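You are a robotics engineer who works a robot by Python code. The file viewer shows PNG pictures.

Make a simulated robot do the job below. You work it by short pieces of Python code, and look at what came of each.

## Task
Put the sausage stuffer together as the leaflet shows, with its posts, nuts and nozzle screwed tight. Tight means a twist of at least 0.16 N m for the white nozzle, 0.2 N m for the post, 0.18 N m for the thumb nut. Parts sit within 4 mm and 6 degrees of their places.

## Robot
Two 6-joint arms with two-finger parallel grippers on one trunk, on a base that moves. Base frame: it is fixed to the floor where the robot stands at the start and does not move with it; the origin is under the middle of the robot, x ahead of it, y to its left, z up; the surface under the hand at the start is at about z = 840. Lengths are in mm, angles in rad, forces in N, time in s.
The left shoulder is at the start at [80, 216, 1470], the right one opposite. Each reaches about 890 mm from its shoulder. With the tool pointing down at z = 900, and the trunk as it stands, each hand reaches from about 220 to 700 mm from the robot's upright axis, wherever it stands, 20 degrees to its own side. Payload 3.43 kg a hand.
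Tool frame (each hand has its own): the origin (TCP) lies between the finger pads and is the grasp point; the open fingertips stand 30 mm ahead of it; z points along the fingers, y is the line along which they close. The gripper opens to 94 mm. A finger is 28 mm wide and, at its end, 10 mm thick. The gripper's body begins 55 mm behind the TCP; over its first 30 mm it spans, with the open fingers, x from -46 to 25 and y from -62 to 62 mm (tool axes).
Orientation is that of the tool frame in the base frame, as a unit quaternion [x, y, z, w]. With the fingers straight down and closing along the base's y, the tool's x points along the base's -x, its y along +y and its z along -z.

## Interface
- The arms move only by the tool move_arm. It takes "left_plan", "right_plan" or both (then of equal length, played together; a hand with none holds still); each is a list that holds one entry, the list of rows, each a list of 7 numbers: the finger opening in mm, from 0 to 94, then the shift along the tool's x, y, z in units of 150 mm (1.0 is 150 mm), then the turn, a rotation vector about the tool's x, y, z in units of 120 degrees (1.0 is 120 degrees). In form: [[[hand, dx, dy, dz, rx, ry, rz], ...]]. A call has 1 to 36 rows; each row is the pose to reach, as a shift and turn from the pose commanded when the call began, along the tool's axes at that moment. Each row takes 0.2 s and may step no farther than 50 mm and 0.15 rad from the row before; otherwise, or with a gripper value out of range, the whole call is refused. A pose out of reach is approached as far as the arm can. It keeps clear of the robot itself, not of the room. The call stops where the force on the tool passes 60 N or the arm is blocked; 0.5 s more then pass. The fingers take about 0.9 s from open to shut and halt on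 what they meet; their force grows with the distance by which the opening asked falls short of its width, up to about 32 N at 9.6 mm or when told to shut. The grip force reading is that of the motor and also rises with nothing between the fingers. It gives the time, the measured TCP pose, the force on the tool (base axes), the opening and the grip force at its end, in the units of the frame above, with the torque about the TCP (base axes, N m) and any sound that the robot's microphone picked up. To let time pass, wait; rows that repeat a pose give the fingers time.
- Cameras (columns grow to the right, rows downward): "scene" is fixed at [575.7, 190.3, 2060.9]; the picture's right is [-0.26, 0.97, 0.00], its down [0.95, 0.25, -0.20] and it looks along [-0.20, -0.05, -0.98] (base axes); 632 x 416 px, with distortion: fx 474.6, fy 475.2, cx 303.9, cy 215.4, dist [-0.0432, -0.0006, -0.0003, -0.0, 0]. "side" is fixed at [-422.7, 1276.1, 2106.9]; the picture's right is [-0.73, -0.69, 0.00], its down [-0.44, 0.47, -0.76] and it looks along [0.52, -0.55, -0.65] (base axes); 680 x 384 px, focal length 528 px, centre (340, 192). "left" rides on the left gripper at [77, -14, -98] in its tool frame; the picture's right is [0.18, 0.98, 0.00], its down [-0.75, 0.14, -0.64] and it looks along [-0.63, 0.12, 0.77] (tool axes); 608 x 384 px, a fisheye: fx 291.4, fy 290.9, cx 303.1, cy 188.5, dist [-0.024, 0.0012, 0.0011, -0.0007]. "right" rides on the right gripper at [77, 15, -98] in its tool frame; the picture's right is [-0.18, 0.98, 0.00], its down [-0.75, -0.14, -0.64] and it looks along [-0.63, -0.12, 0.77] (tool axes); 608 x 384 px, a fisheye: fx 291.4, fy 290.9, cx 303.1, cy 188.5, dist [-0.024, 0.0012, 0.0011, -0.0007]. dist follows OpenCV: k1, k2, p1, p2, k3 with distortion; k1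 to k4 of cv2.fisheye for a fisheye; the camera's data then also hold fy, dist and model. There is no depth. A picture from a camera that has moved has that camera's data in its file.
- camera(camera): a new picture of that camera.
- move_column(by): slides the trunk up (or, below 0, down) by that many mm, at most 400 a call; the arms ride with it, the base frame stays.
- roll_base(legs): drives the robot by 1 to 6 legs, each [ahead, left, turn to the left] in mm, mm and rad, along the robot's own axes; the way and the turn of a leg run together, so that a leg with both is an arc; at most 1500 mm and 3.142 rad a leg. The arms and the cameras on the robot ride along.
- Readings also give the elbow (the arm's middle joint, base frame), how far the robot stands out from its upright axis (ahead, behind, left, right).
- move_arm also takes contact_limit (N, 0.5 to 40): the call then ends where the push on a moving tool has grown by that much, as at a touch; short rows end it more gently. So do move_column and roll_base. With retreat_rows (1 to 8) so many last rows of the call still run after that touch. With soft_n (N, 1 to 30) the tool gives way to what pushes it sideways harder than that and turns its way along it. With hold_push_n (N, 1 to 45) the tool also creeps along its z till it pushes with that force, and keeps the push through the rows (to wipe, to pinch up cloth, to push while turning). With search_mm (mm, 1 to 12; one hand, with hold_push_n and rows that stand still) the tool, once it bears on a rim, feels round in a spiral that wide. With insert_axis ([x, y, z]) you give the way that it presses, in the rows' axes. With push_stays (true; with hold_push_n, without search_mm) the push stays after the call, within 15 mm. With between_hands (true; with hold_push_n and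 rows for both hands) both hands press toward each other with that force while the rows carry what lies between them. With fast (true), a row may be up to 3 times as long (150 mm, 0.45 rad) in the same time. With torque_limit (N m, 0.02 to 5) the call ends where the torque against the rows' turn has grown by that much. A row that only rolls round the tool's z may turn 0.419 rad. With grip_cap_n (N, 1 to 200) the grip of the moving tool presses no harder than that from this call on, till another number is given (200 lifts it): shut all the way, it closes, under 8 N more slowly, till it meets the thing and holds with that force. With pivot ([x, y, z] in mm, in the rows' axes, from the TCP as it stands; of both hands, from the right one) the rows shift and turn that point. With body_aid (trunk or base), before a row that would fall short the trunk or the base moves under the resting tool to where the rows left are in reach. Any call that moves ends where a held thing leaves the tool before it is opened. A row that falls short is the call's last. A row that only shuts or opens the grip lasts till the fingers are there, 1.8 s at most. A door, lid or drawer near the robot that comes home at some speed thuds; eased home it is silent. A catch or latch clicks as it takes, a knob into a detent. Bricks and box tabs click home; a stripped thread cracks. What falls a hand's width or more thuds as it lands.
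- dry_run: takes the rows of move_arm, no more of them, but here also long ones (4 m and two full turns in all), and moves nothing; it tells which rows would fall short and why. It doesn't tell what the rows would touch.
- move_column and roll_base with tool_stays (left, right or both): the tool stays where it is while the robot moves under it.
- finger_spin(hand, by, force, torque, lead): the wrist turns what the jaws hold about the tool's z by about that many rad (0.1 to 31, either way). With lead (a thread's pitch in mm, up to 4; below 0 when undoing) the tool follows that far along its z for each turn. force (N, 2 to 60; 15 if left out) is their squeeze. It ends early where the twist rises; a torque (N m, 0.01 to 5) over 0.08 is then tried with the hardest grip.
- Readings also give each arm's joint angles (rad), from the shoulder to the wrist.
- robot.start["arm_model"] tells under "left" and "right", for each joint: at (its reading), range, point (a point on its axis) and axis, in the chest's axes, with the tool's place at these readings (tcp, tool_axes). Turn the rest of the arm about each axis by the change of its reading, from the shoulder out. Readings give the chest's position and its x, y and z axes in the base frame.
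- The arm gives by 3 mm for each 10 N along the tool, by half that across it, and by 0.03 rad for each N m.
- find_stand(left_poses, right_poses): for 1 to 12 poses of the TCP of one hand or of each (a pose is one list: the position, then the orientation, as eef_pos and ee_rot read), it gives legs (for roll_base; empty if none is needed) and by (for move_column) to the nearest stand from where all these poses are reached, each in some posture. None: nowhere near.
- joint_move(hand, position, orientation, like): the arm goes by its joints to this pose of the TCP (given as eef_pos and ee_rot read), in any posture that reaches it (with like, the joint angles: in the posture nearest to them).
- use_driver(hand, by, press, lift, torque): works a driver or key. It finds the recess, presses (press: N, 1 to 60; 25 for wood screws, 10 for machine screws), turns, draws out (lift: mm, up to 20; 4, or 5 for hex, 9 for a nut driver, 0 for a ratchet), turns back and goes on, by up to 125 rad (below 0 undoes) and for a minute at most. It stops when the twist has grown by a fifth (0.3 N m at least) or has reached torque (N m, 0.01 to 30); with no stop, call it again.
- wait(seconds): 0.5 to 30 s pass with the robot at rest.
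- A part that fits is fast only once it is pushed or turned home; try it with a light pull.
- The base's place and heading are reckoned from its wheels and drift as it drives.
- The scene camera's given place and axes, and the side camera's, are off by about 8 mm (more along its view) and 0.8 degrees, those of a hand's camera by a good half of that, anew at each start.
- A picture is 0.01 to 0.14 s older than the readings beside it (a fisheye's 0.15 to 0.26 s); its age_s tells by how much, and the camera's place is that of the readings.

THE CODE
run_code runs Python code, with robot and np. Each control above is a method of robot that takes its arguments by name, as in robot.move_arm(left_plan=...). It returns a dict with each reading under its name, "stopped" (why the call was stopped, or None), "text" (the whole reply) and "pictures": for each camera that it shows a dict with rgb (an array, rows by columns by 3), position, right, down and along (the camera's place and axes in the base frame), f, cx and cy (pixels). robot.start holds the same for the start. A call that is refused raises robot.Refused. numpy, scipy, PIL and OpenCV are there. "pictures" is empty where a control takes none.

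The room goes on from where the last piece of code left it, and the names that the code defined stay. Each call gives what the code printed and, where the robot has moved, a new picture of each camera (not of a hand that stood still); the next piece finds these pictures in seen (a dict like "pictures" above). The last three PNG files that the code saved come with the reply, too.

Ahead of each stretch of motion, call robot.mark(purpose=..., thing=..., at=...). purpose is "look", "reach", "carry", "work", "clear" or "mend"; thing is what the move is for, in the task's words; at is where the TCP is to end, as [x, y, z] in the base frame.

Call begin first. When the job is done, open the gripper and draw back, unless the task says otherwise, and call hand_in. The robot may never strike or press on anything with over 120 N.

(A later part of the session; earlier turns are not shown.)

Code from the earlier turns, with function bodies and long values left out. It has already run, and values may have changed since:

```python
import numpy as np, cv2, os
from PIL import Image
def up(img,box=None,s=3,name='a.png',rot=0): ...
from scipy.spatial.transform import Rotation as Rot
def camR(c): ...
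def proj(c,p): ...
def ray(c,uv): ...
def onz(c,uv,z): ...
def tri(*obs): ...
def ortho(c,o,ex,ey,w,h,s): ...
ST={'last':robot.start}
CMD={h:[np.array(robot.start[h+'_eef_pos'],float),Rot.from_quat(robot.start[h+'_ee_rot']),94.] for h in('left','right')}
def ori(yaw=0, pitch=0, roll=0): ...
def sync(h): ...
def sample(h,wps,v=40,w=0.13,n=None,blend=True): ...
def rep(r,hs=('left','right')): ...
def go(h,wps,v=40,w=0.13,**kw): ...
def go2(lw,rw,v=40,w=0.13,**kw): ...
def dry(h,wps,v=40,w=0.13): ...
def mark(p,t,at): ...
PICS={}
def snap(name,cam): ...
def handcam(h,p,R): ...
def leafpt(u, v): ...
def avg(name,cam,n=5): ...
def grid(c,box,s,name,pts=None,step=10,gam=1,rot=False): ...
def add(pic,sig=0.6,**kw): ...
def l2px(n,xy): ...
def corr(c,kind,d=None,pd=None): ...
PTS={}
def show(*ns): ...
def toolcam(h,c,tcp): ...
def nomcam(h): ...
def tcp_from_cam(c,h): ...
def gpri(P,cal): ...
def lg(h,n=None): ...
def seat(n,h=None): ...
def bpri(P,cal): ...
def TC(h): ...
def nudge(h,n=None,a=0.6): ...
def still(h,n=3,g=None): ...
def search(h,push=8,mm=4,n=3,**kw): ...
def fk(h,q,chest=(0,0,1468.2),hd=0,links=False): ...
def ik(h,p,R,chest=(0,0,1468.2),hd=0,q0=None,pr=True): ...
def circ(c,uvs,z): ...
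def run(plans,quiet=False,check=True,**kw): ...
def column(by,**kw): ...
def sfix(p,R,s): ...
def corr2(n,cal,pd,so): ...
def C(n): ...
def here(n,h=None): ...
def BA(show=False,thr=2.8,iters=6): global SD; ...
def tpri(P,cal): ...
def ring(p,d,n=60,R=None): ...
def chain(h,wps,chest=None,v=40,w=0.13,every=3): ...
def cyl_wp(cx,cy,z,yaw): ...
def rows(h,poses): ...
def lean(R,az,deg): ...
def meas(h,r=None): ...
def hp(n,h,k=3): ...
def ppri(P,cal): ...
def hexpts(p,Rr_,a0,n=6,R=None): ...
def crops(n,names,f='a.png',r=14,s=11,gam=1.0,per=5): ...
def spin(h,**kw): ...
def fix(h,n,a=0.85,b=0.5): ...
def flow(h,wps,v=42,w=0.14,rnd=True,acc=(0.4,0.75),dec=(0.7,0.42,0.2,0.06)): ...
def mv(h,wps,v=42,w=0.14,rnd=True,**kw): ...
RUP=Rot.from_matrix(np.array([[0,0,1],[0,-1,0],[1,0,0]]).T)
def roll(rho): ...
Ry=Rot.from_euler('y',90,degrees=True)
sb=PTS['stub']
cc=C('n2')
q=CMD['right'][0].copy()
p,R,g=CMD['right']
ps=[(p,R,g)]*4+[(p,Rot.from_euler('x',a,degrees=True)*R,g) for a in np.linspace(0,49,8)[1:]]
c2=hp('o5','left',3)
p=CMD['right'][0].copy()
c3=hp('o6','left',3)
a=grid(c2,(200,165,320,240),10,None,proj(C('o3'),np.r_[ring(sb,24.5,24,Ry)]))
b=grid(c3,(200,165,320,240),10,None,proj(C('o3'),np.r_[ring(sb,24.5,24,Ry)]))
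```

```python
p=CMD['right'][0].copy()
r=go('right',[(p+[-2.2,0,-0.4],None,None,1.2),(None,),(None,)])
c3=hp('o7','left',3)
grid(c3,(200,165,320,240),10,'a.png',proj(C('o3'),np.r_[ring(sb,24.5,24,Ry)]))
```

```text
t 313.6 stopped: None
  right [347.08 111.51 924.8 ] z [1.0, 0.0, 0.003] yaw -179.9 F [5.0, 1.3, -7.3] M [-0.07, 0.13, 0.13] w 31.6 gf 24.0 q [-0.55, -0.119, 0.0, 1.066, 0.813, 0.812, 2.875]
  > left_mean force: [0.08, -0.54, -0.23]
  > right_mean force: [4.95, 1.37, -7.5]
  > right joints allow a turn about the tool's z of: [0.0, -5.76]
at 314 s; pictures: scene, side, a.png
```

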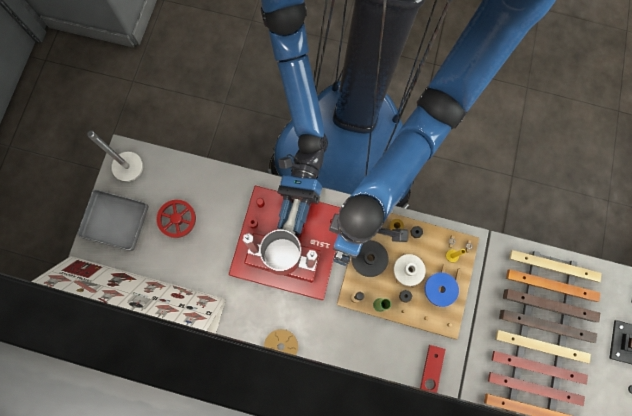

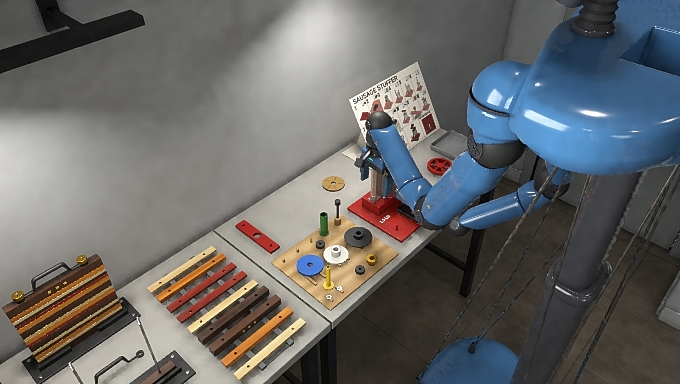

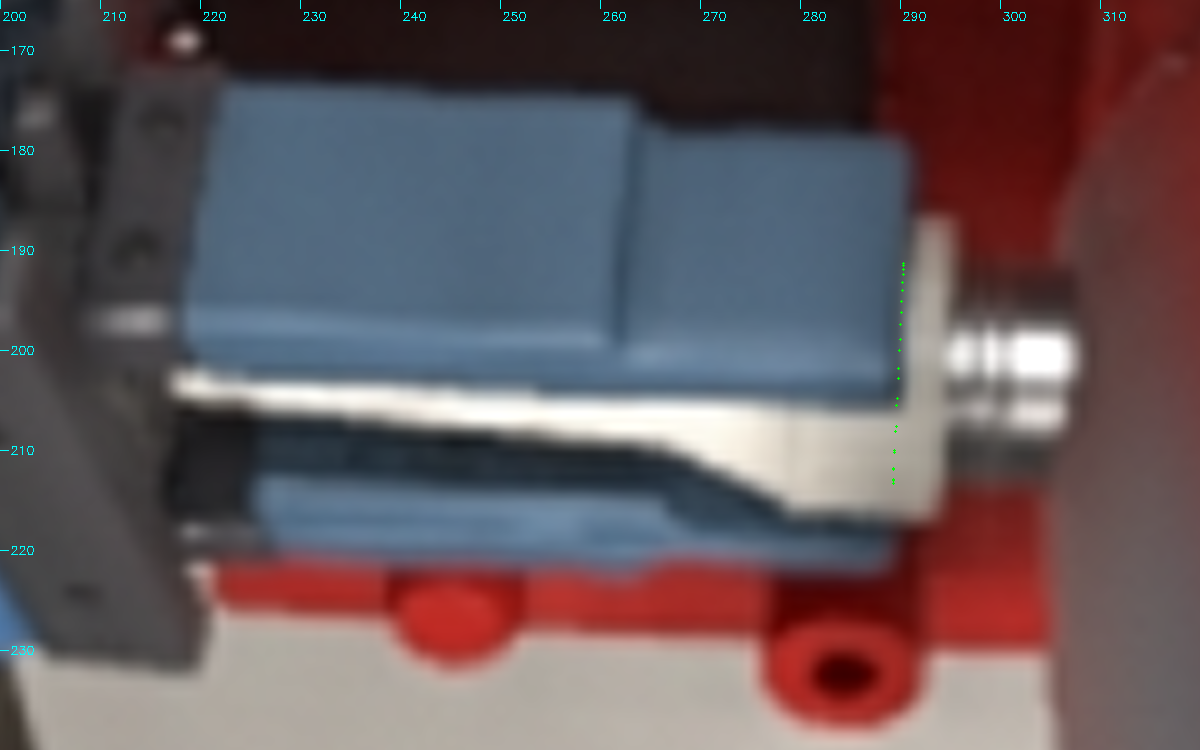

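```python
CMD['right'][0]=np.array([345.5,111.3,925.8]); AX=np.array([0,111.8,924.4])
R=CMD['right'][1]
r=go('right',[(AX+[346.5,0,0],R,42),(None,None,42)],quiet=True)
c3=hp('o8','left',2)
r=mv('right',[(AX+[312,0,0],roll(5),40,18)],quiet=True)
def rollrows(p0,p1,a0,a1,g0,g1,step=23):
    n=int(np.ceil(abs(a1-a0)/step))
    return [(p0+(p1-p0)*u,roll(a0+(a1-a0)*u),g0+(g1-g0)*min(1,2*u)) for u in np.arange(1,n+1)/n]
p=CMD['right'][0].copy()
c=hp('n4','right',3); lg('right','n4'); c4=hp('o9','left',2)
a=grid(c3,(200,165,320,240),8,None,proj(C('o3'),np.r_[ring(sb,24.5,24,Ry)])); b=grid(c4,(180,165,300+0,240),8,None)
Image.fromarray(np.vstack([a,b])).save('a.png')
grid(c,(220,40,380,240),6,'b.png',proj(TC('right'),np.r_[ring((0,0,68.5),34,30),ring((0,0,-15.5),15,20)]),gam=1.1)
```

```text
read-cmd / cam-cmd [-0.22 -0.67 -1.5 ] [ 0.19 -0.24 -0.05] [-1.82 -1.34 -2.6 ] [ 0.08 -0.07  0.1 ]
at 317 s; pictures: scene, right, side, a.png, b.png
```

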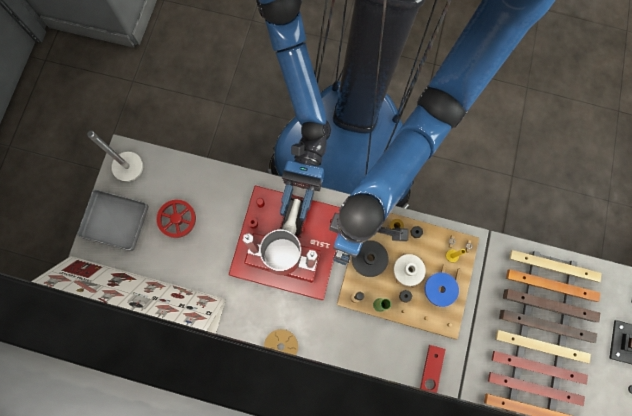

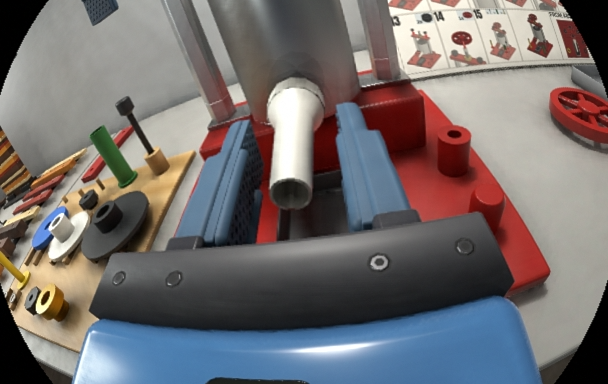

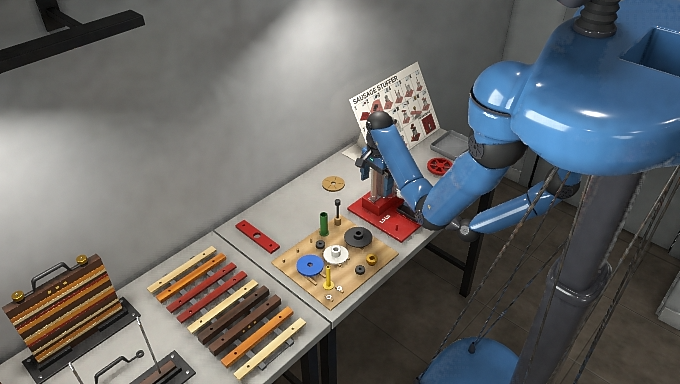

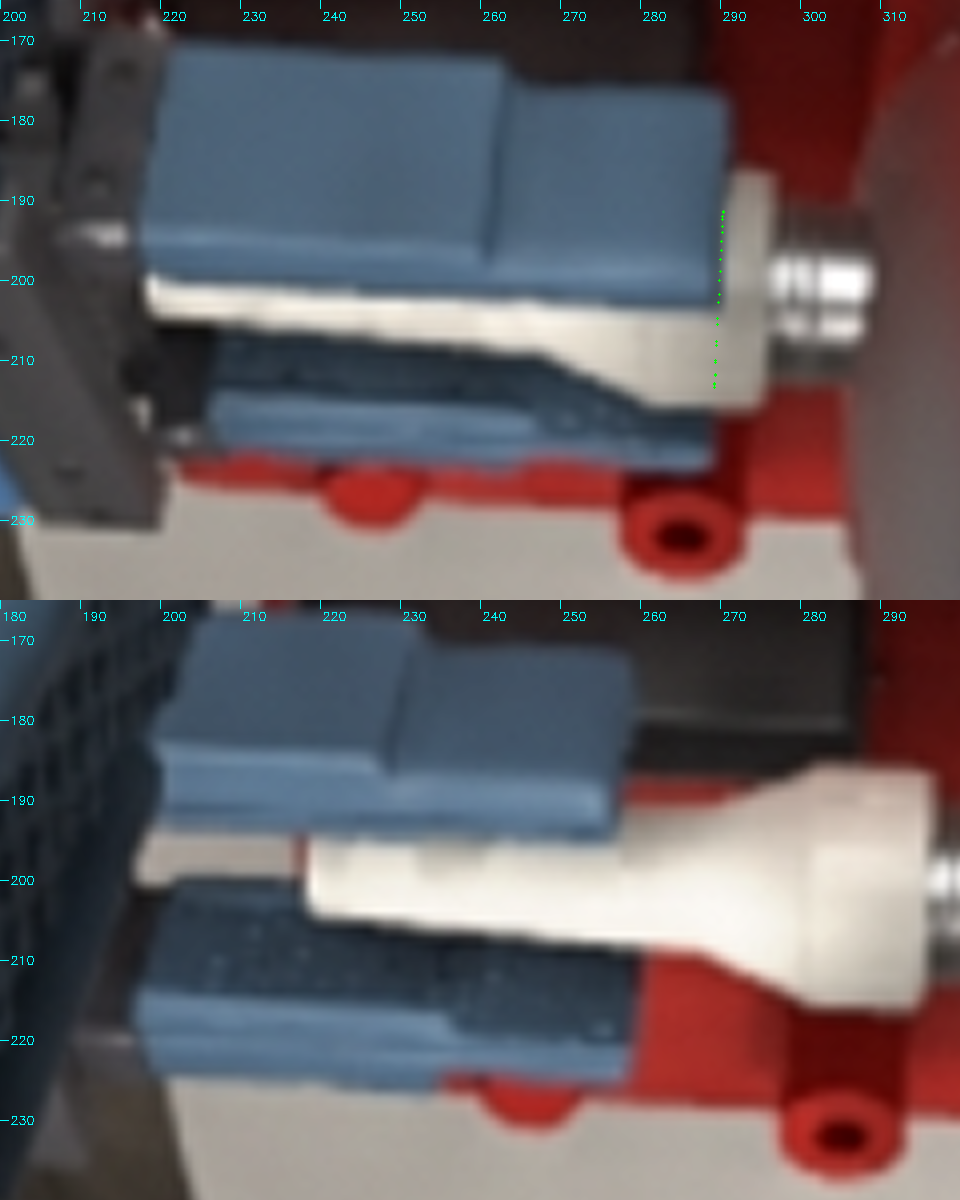

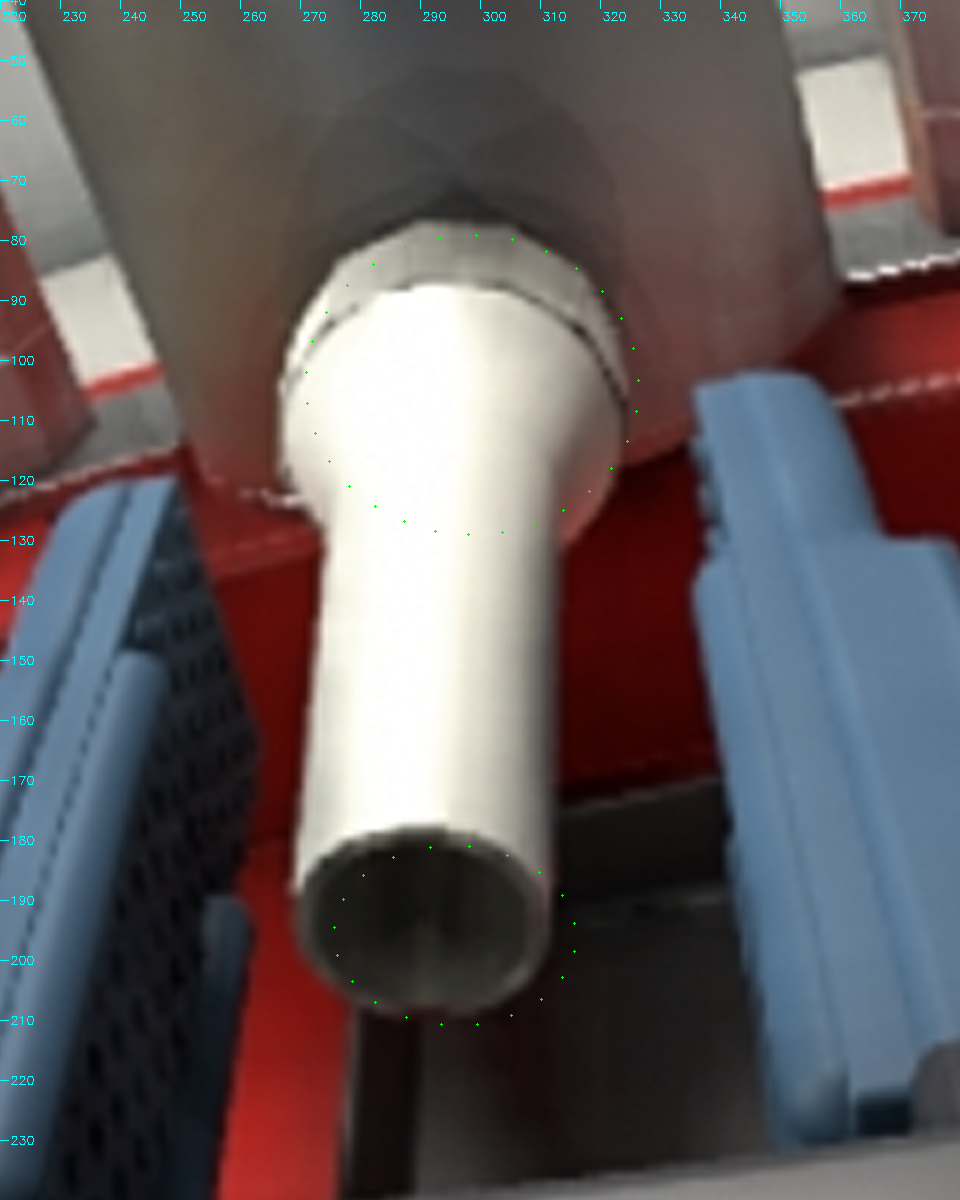

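```python
CMD['right'][0]=np.array([311.5,111.8-1.6,924.4-1.2]); RHO=[5]
def back(x,a1=-120,g=30):
    p=CMD['right'][0].copy(); ps=[(p,CMD['right'][1],g)] if CMD['right'][2]<g-3 else []
    r=run({'right':ps+rollrows(p,AX+[x,0,0],RHO[0],a1,g,g)},quiet=True); RHO[0]=a1; return r
def rho_now():
    M=(meas('right')[1]*RUP.inv()).as_rotvec(); return np.degrees(M[0])
def stroke(g=14.5,a1=20,lead=2.5,tl=0.13,step=20):
    p=CMD['right'][0].copy()
    r0=run({'right':still('right',2,g)},quiet=True,check=False)
    print('grip',r0['right_grip_width'],r0['right_grip_force'],'F',r0['right_contact_force'],'M',r0['right_moment'])
    r=run({'right':rollrows(p,p+[lead*(a1-RHO[0])/360,0,0],RHO[0],a1,g,g,step)},quiet=True,torque_limit=tl)
    RHO[0]=rho_now() if r['stopped'] else a1
    print('  end rho %.0f'%rho_now(),meas('right')[0],'F',r['right_contact_force'],'M',r['right_moment'],r['stopped']); return r
mark('work','white nozzle',(314,111.8,924.4))
back(312)
r=stroke()
c4=hp('o10','left',2)
if not r['stopped']:
    back(313); r=stroke()
c5=hp('o11','left',2); c=hp('n5','right',2)
Image.fromarray(np.vstack([grid(k,(200,165,320,240),8,None,proj(C('o3'),np.r_[ring(sb,24.5,24,Ry)])) for k in(c4,c5)])).save('a.png')
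```

```text
grip 18.1 10.7 F [0.1, -0.6, 0.5] M [0.0, 0.01, -0.03]
  end rho 21 [312.48 111.64 923.9 ] F [0.5, -3.9, 4.1] M [-0.05, -0.13, 0.01] None
grip 18.0 11.8 F [-1.2, -1.3, -1.1] M [0.01, 0.1, -0.03]
  end rho 20 [315.48 112.34 923.9 ] F [-1.4, -4.8, -0.6] M [0.0, 0.11, -0.2] None
at 329 s; pictures: scene, right, side, a.png
```

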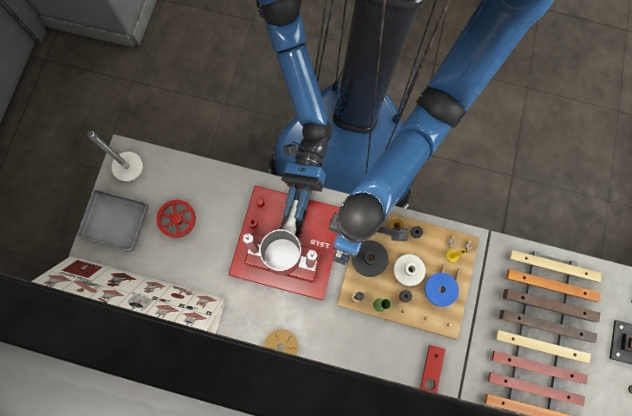

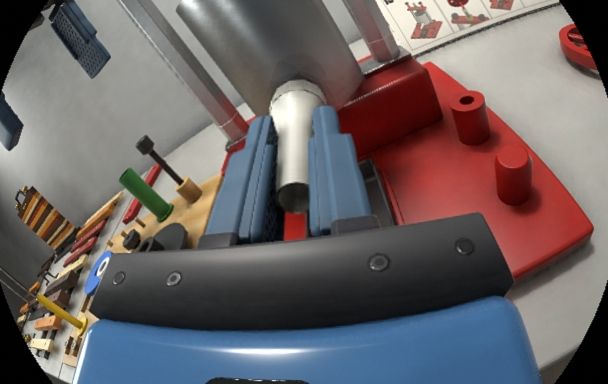

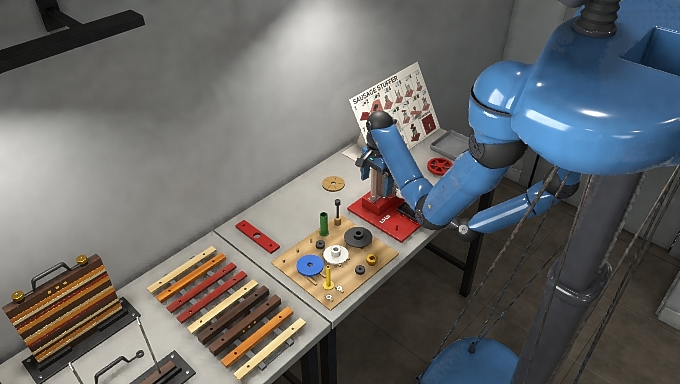

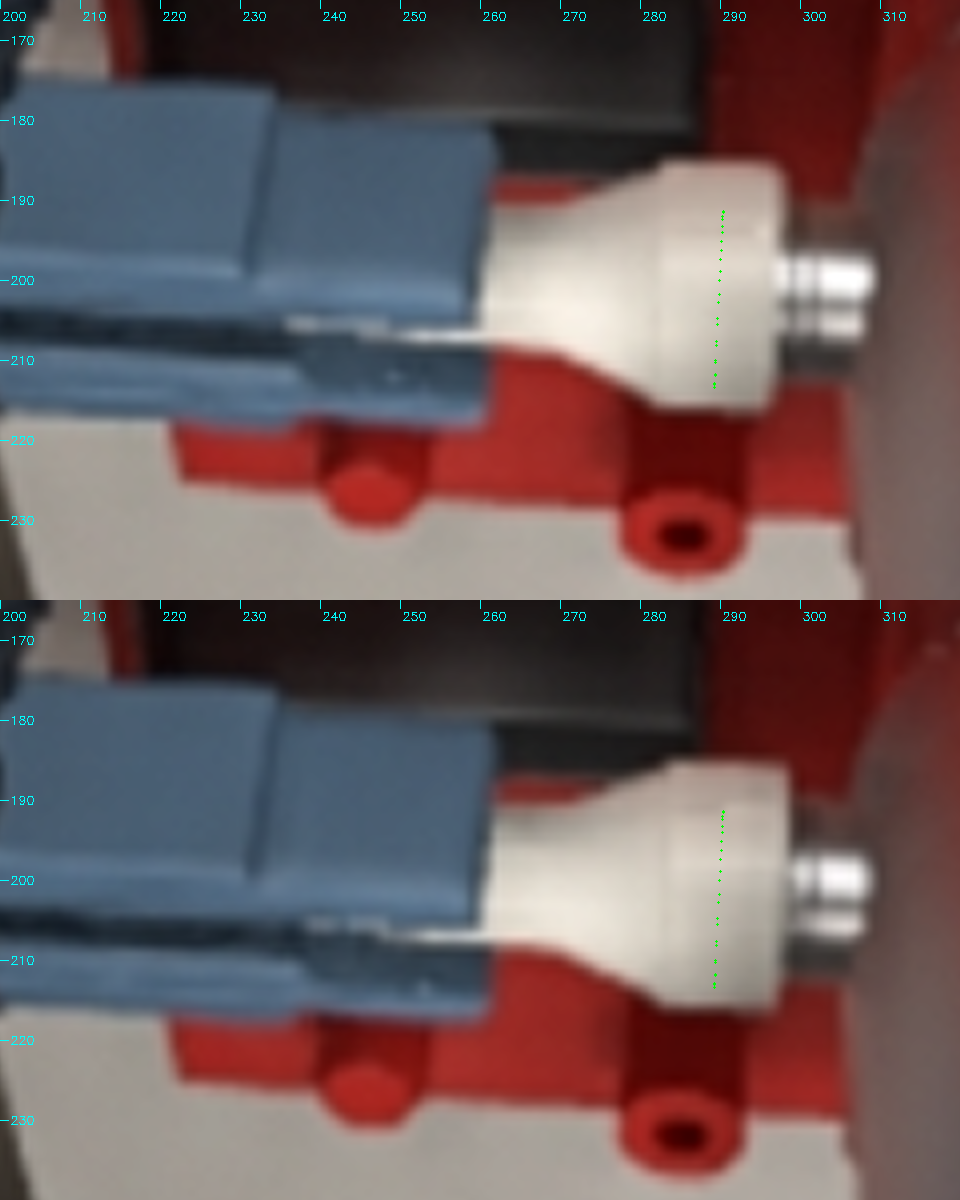

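```python
ims=[]; x=314.0
for i in range(5):
    back(x); r=stroke(lead=3); x=min(x+1.1,318)
    ims.append(grid(hp('o12','left',2),(250,175,320,225),8,None,proj(C('o3'),np.r_[ring(sb,24.5,24,Ry)])))
    if r['stopped']: break
while len(ims)<6: ims.append(ims[0]*0)
Image.fromarray(np.vstack([np.hstack(ims[:3]),np.hstack(ims[3:])])).save('a.png')
```

```text
grip 17.7 9.6 F [0.4, -1.3, -0.3] M [0.03, 0.06, -0.03]
  end rho 21 [316.68 111.74 926.  ] F [2.4, -3.9, 2.6] M [-0.04, -0.09, -0.15] None
grip 18.0 11.0 F [-0.2, -0.2, 0.6] M [-0.03, 0.1, -0.01]
  end rho 21 [316.88 112.54 925.2 ] F [1.7, -5.4, 2.6] M [-0.04, -0.12, -0.16] None
grip 17.8 12.4 F [0.2, 0.4, 0.1] M [0.02, 0.01, -0.02]
  end rho 20 [319.38 112.85 925.1 ] F [2.1, -4.7, 3.5] M [-0.05, -0.14, -0.22] None
grip 18.1 9.3 F [0.4, -1.2, -0.2] M [-0.01, 0.04, 0.0]
  end rho 21 [320.28 113.25 924.9 ] F [0.0, -5.5, 0.7] M [-0.05, -0.1, -0.05] None
grip 18.3 10.3 F [-0.5, -2.1, -0.3] M [-0.01, 0.06, 0.0]
  end rho 21 [319.78 112.75 924.1 ] F [0.5, -6.1, 0.1] M [-0.04, -0.01, -0.26] None
at 360 s; pictures: scene, right, side, a.png
```

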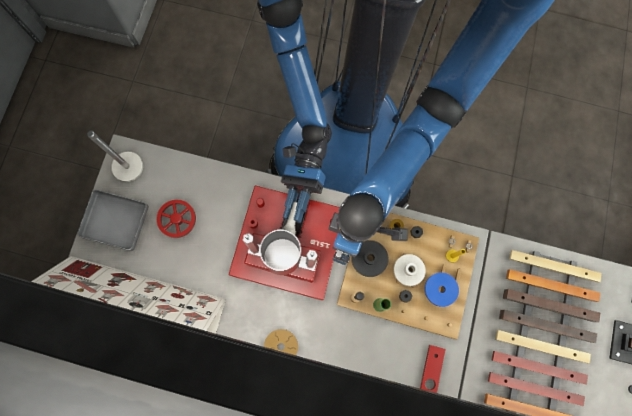

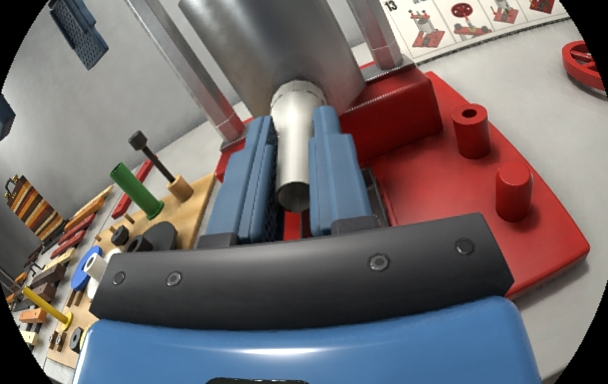

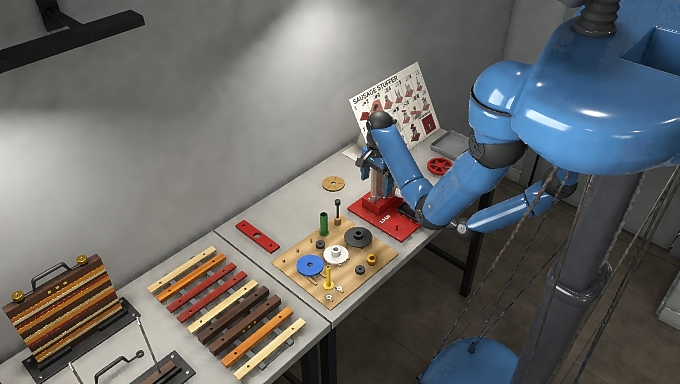

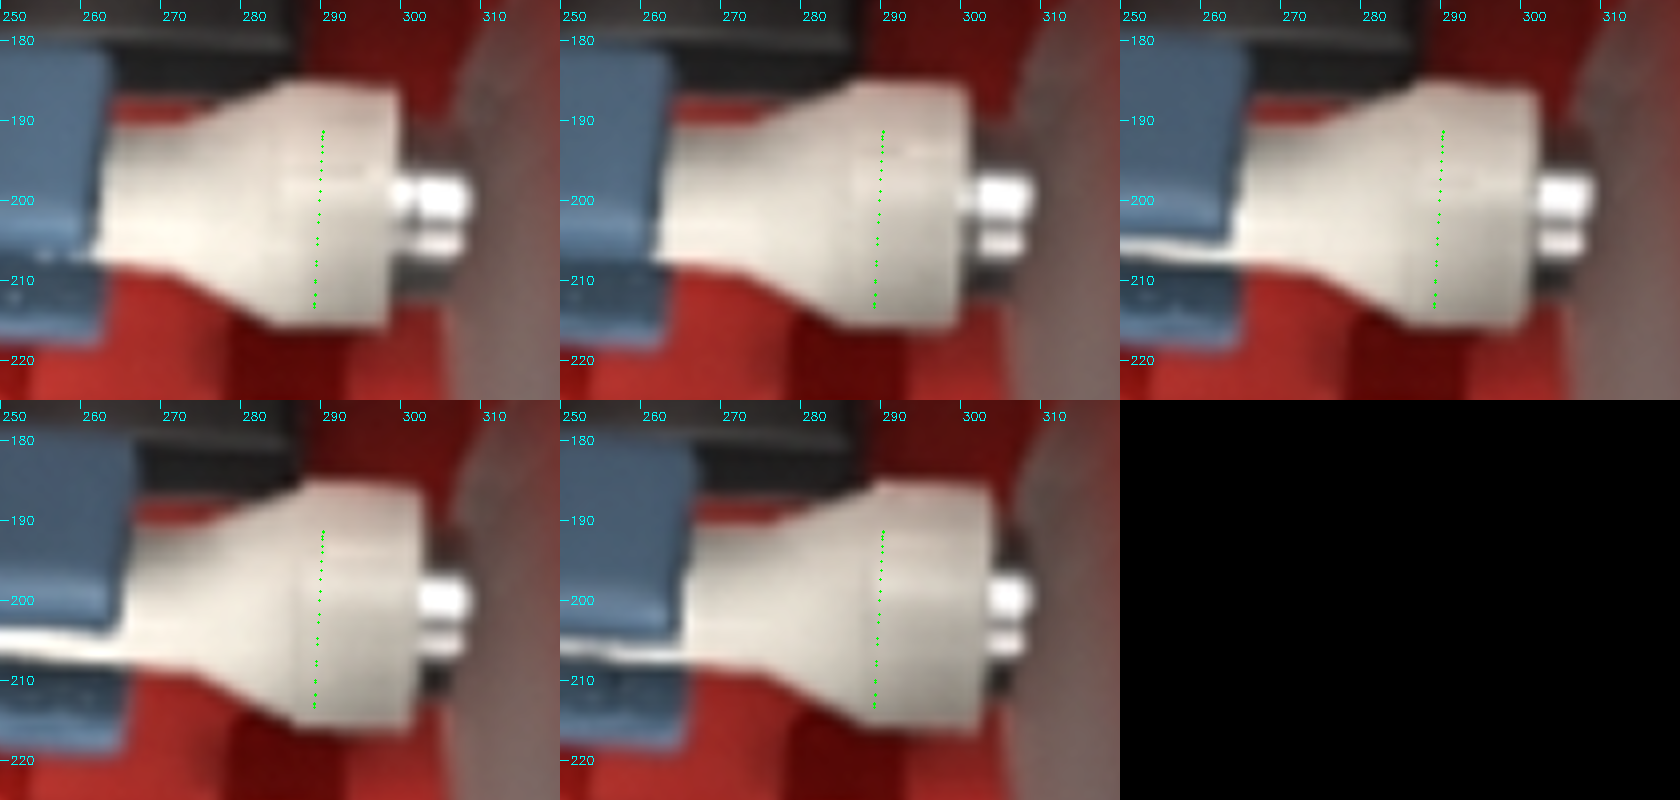

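```python
ims=[]; AX[1]-=0.4
for i in range(4):
    back(319); r=stroke(lead=3,tl=0.12)
    c=hp('o12','left',2)
    ims.append(grid(c,(250,175,320,225),8,None,proj(C('o3'),np.r_[ring(sb,24.5,24,Ry)])))
    if r['stopped'] or r['right_moment'][0]<-0.1: break
while len(ims)<4: ims.append(ims[0]*0)
Image.fromarray(np.vstack([np.hstack(ims[:2]),np.hstack(ims[2:])])).save('a.png')
```

```text
grip 17.7 11.9 F [-0.6, -0.9, 0.3] M [0.03, 0.01, 0.0]
t 364.9 stopped: stopped in row 4 (right hand): the torque grew by the amount asked; the commanded pose is now the measured one
  right [318.78 112.45 923.6 ] z [1.0, 0.002, 0.007] yaw 178.0 F [0.4, -0.4, -0.2] M [0.12, -0.04, 0.01] w 17.5 gf 11.7 q [-0.625, -0.173, 0.0, 1.11, 0.881, 0.867, 1.086]
  > right joints allow a turn about the tool's z of: [1.92, -4.014]
  > stopped in row 4 (right hand): the torque grew by the amount asked; the commanded pose is now the measured one
  end rho -79 [318.78 112.45 923.6 ] F [0.4, -0.4, -0.2] M [0.12, -0.04, 0.01] stopped in row 4 (right hand): the torque grew by the amount asked; the commanded pose is now the measured one
at 365 s; pictures: scene, right, side, a.png
```

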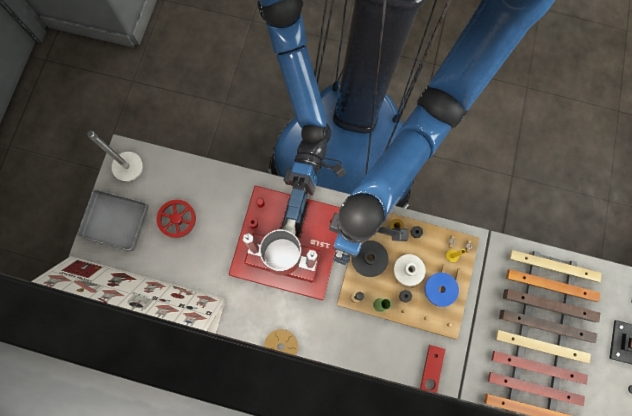

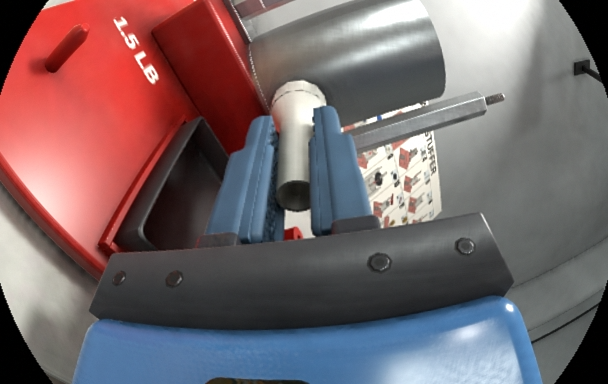

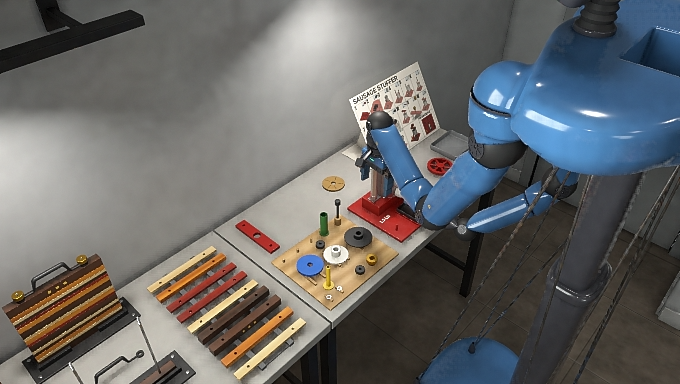

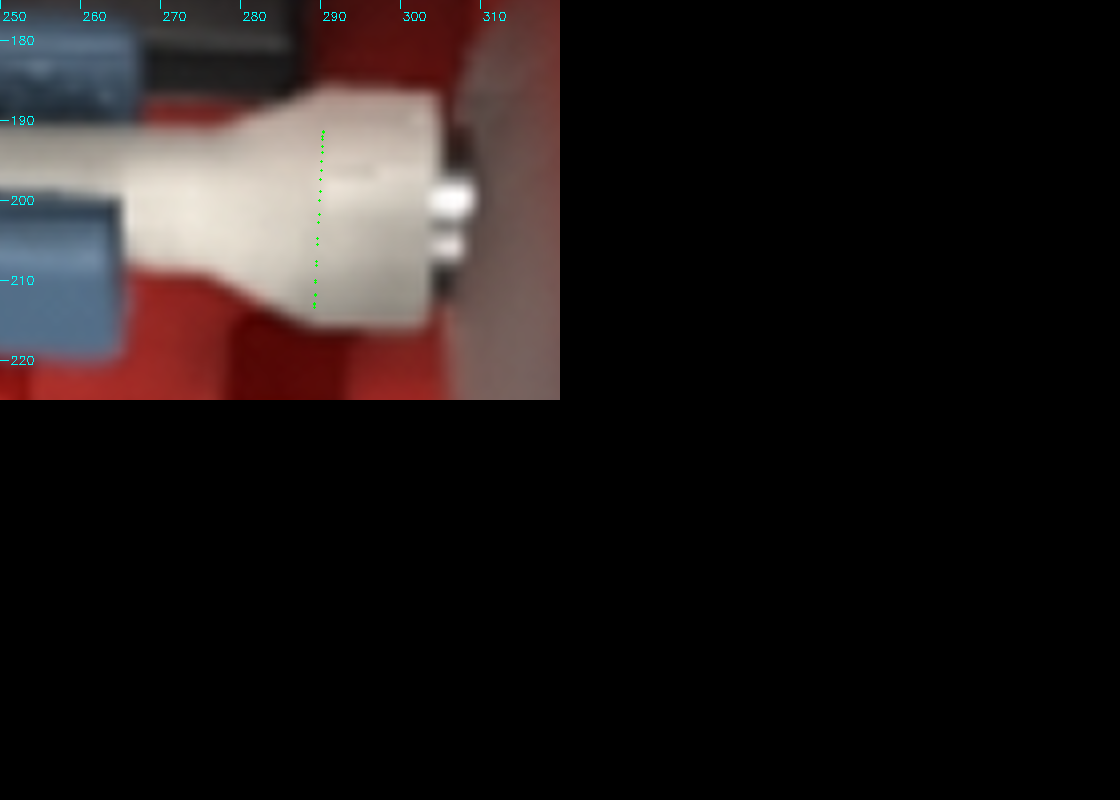

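```python
r=run({'right':still('right',2,10.5)},check=False)
def mom(h,k=1):
    return np.array(ST['last'][h+'_moment'])
for i in range(14):
    p,R,g=CMD['right']; R2=Rot.from_euler('x',2.5,degrees=True)*R
    r=run({'right':[(p+[0.02,0,0],R2,g)]},quiet=True,check=False)
    print('rho %.1f'%rho_now(),'M',r['right_moment'],'F',r['right_contact_force'],r['right_grip_force'],[l for l in r['text'].split('\n') if 'heard' in l])
    if r['right_moment'][0]<-0.215: break
r=robot.wait(seconds=0.5); ST['last']=r; rep(r,['right'])
```

```text
t 365.7 stopped: None
  right [318.78 112.55 923.5 ] z [1.0, 0.002, 0.009] yaw 177.3 F [-1.3, -0.7, 1.3] M [0.18, 0.03, -0.01] w 17.5 gf 18.5 q [-0.623, -0.171, 0.0, 1.107, 0.876, 0.869, 1.084]
  > left_mean force: [0.02, -0.23, 0.38]
  > right_mean force: [-0.42, -0.01, 0.72]
  > right joints allow a turn about the tool's z of: [1.92, -4.014]
rho -77.6 M [-0.14, -0.05, -0.03] F [-0.7, 0.3, 0.8] 18.3 []
rho -75.3 M [-0.2, -0.04, 0.02] F [1.7, 1.0, 0.4] 18.1 []
rho -72.8 M [-0.24, -0.08, 0.01] F [2.4, -0.4, 0.9] 18.4 []
t 367.9 stopped: None
  right [318.58 112.65 923.7 ] z [1.0, 0.004, 0.009] yaw 178.5 F [2.3, 0.3, 1.1] M [-0.21, -0.07, -0.01] w 17.5 gf 18.0 q [-0.625, -0.173, 0.0, 1.11, 0.878, 0.867, 1.206]
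  > left_mean force: [0.27, -0.23, -0.01]
  > right_mean force: [1.86, 0.6, 1.58]
at 368 s; pictures: scene, right, side
```

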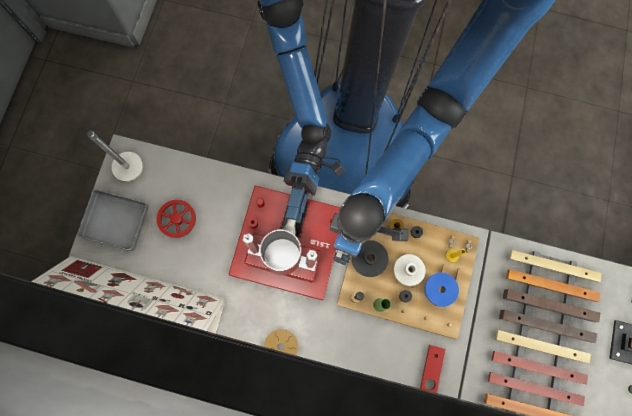

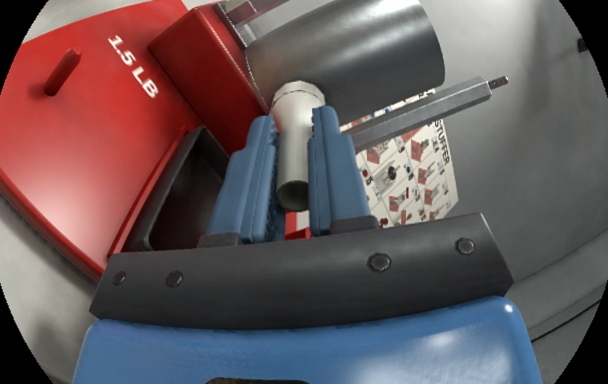

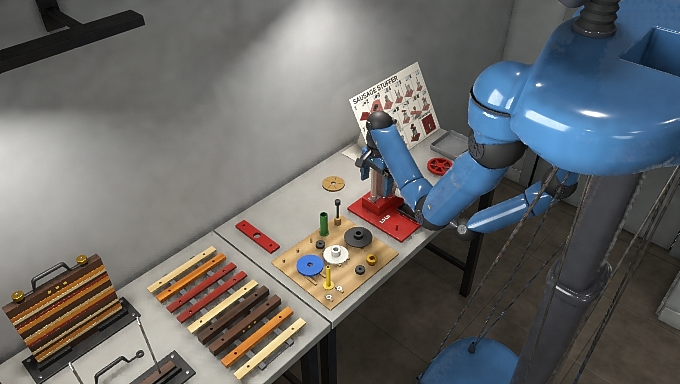

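```python
p,R,g=CMD['right']; R2=Rot.from_euler('x',1.2,degrees=True)*R
r=run({'right':[(p,R2,g)]},check=False)
mark('clear','white nozzle',(255,112,925))
p=CMD['right'][0].copy()
r=go('right',[(p,None,34),(None,None,36)],quiet=True)
r=mv('right',[((285,112,924.4),roll(-75),40,20),((250,108,930),roll(-90),44,25)])
c=hp('n6','right',3); c2=hp('o13','left',3)
grid(c2,(190,150,330,250),9,'a.png',proj(C('o3'),np.r_[ring(sb,24.5,24,Ry)]))
# spindle: base plate and top in the fixed cameras
S5=avg('S5','scene',6); D5=avg('D5','side',6)
a=grid(S5,(80,120,150,190),11,None); b=grid(D5,(465,100,535,170),11,None)
Image.fromarray(np.hstack([a,b])).save('b.png')
a=grid(PICS['p1f'],(500,200,600,340),7,None); b=grid(PICS['r1'],(0,160,100,300),7,None)
Image.fromarray(np.hstack([a,b])).save('c.png')
```

```text
t 368.4 stopped: None
  right [318.58 112.75 923.6 ] z [1.0, 0.004, 0.016] yaw 177.4 F [2.2, -0.9, 4.3] M [-0.23, 0.01, 0.05] w 17.6 gf 17.8 q [-0.623, -0.169, 0.0, 1.101, 0.869, 0.874, 1.234]
  > right joints allow a turn about the tool's z of: [1.745, -4.189]
t 372.8 stopped: None
  right [253.08 109.01 929.8 ] z [1.0, -0.004, 0.0] yaw -0.0 F [0.2, 0.5, -0.1] M [0.0, 0.04, -0.01] w 43.6 gf 0.0 q [-0.866, -0.316, 0.0, 1.255, 1.115, 1.028, 0.754]
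  > right joints allow a turn about the tool's z of: [2.269, -3.665]
at 373 s; pictures: scene, right, side, a.png, b.png, c.png
```

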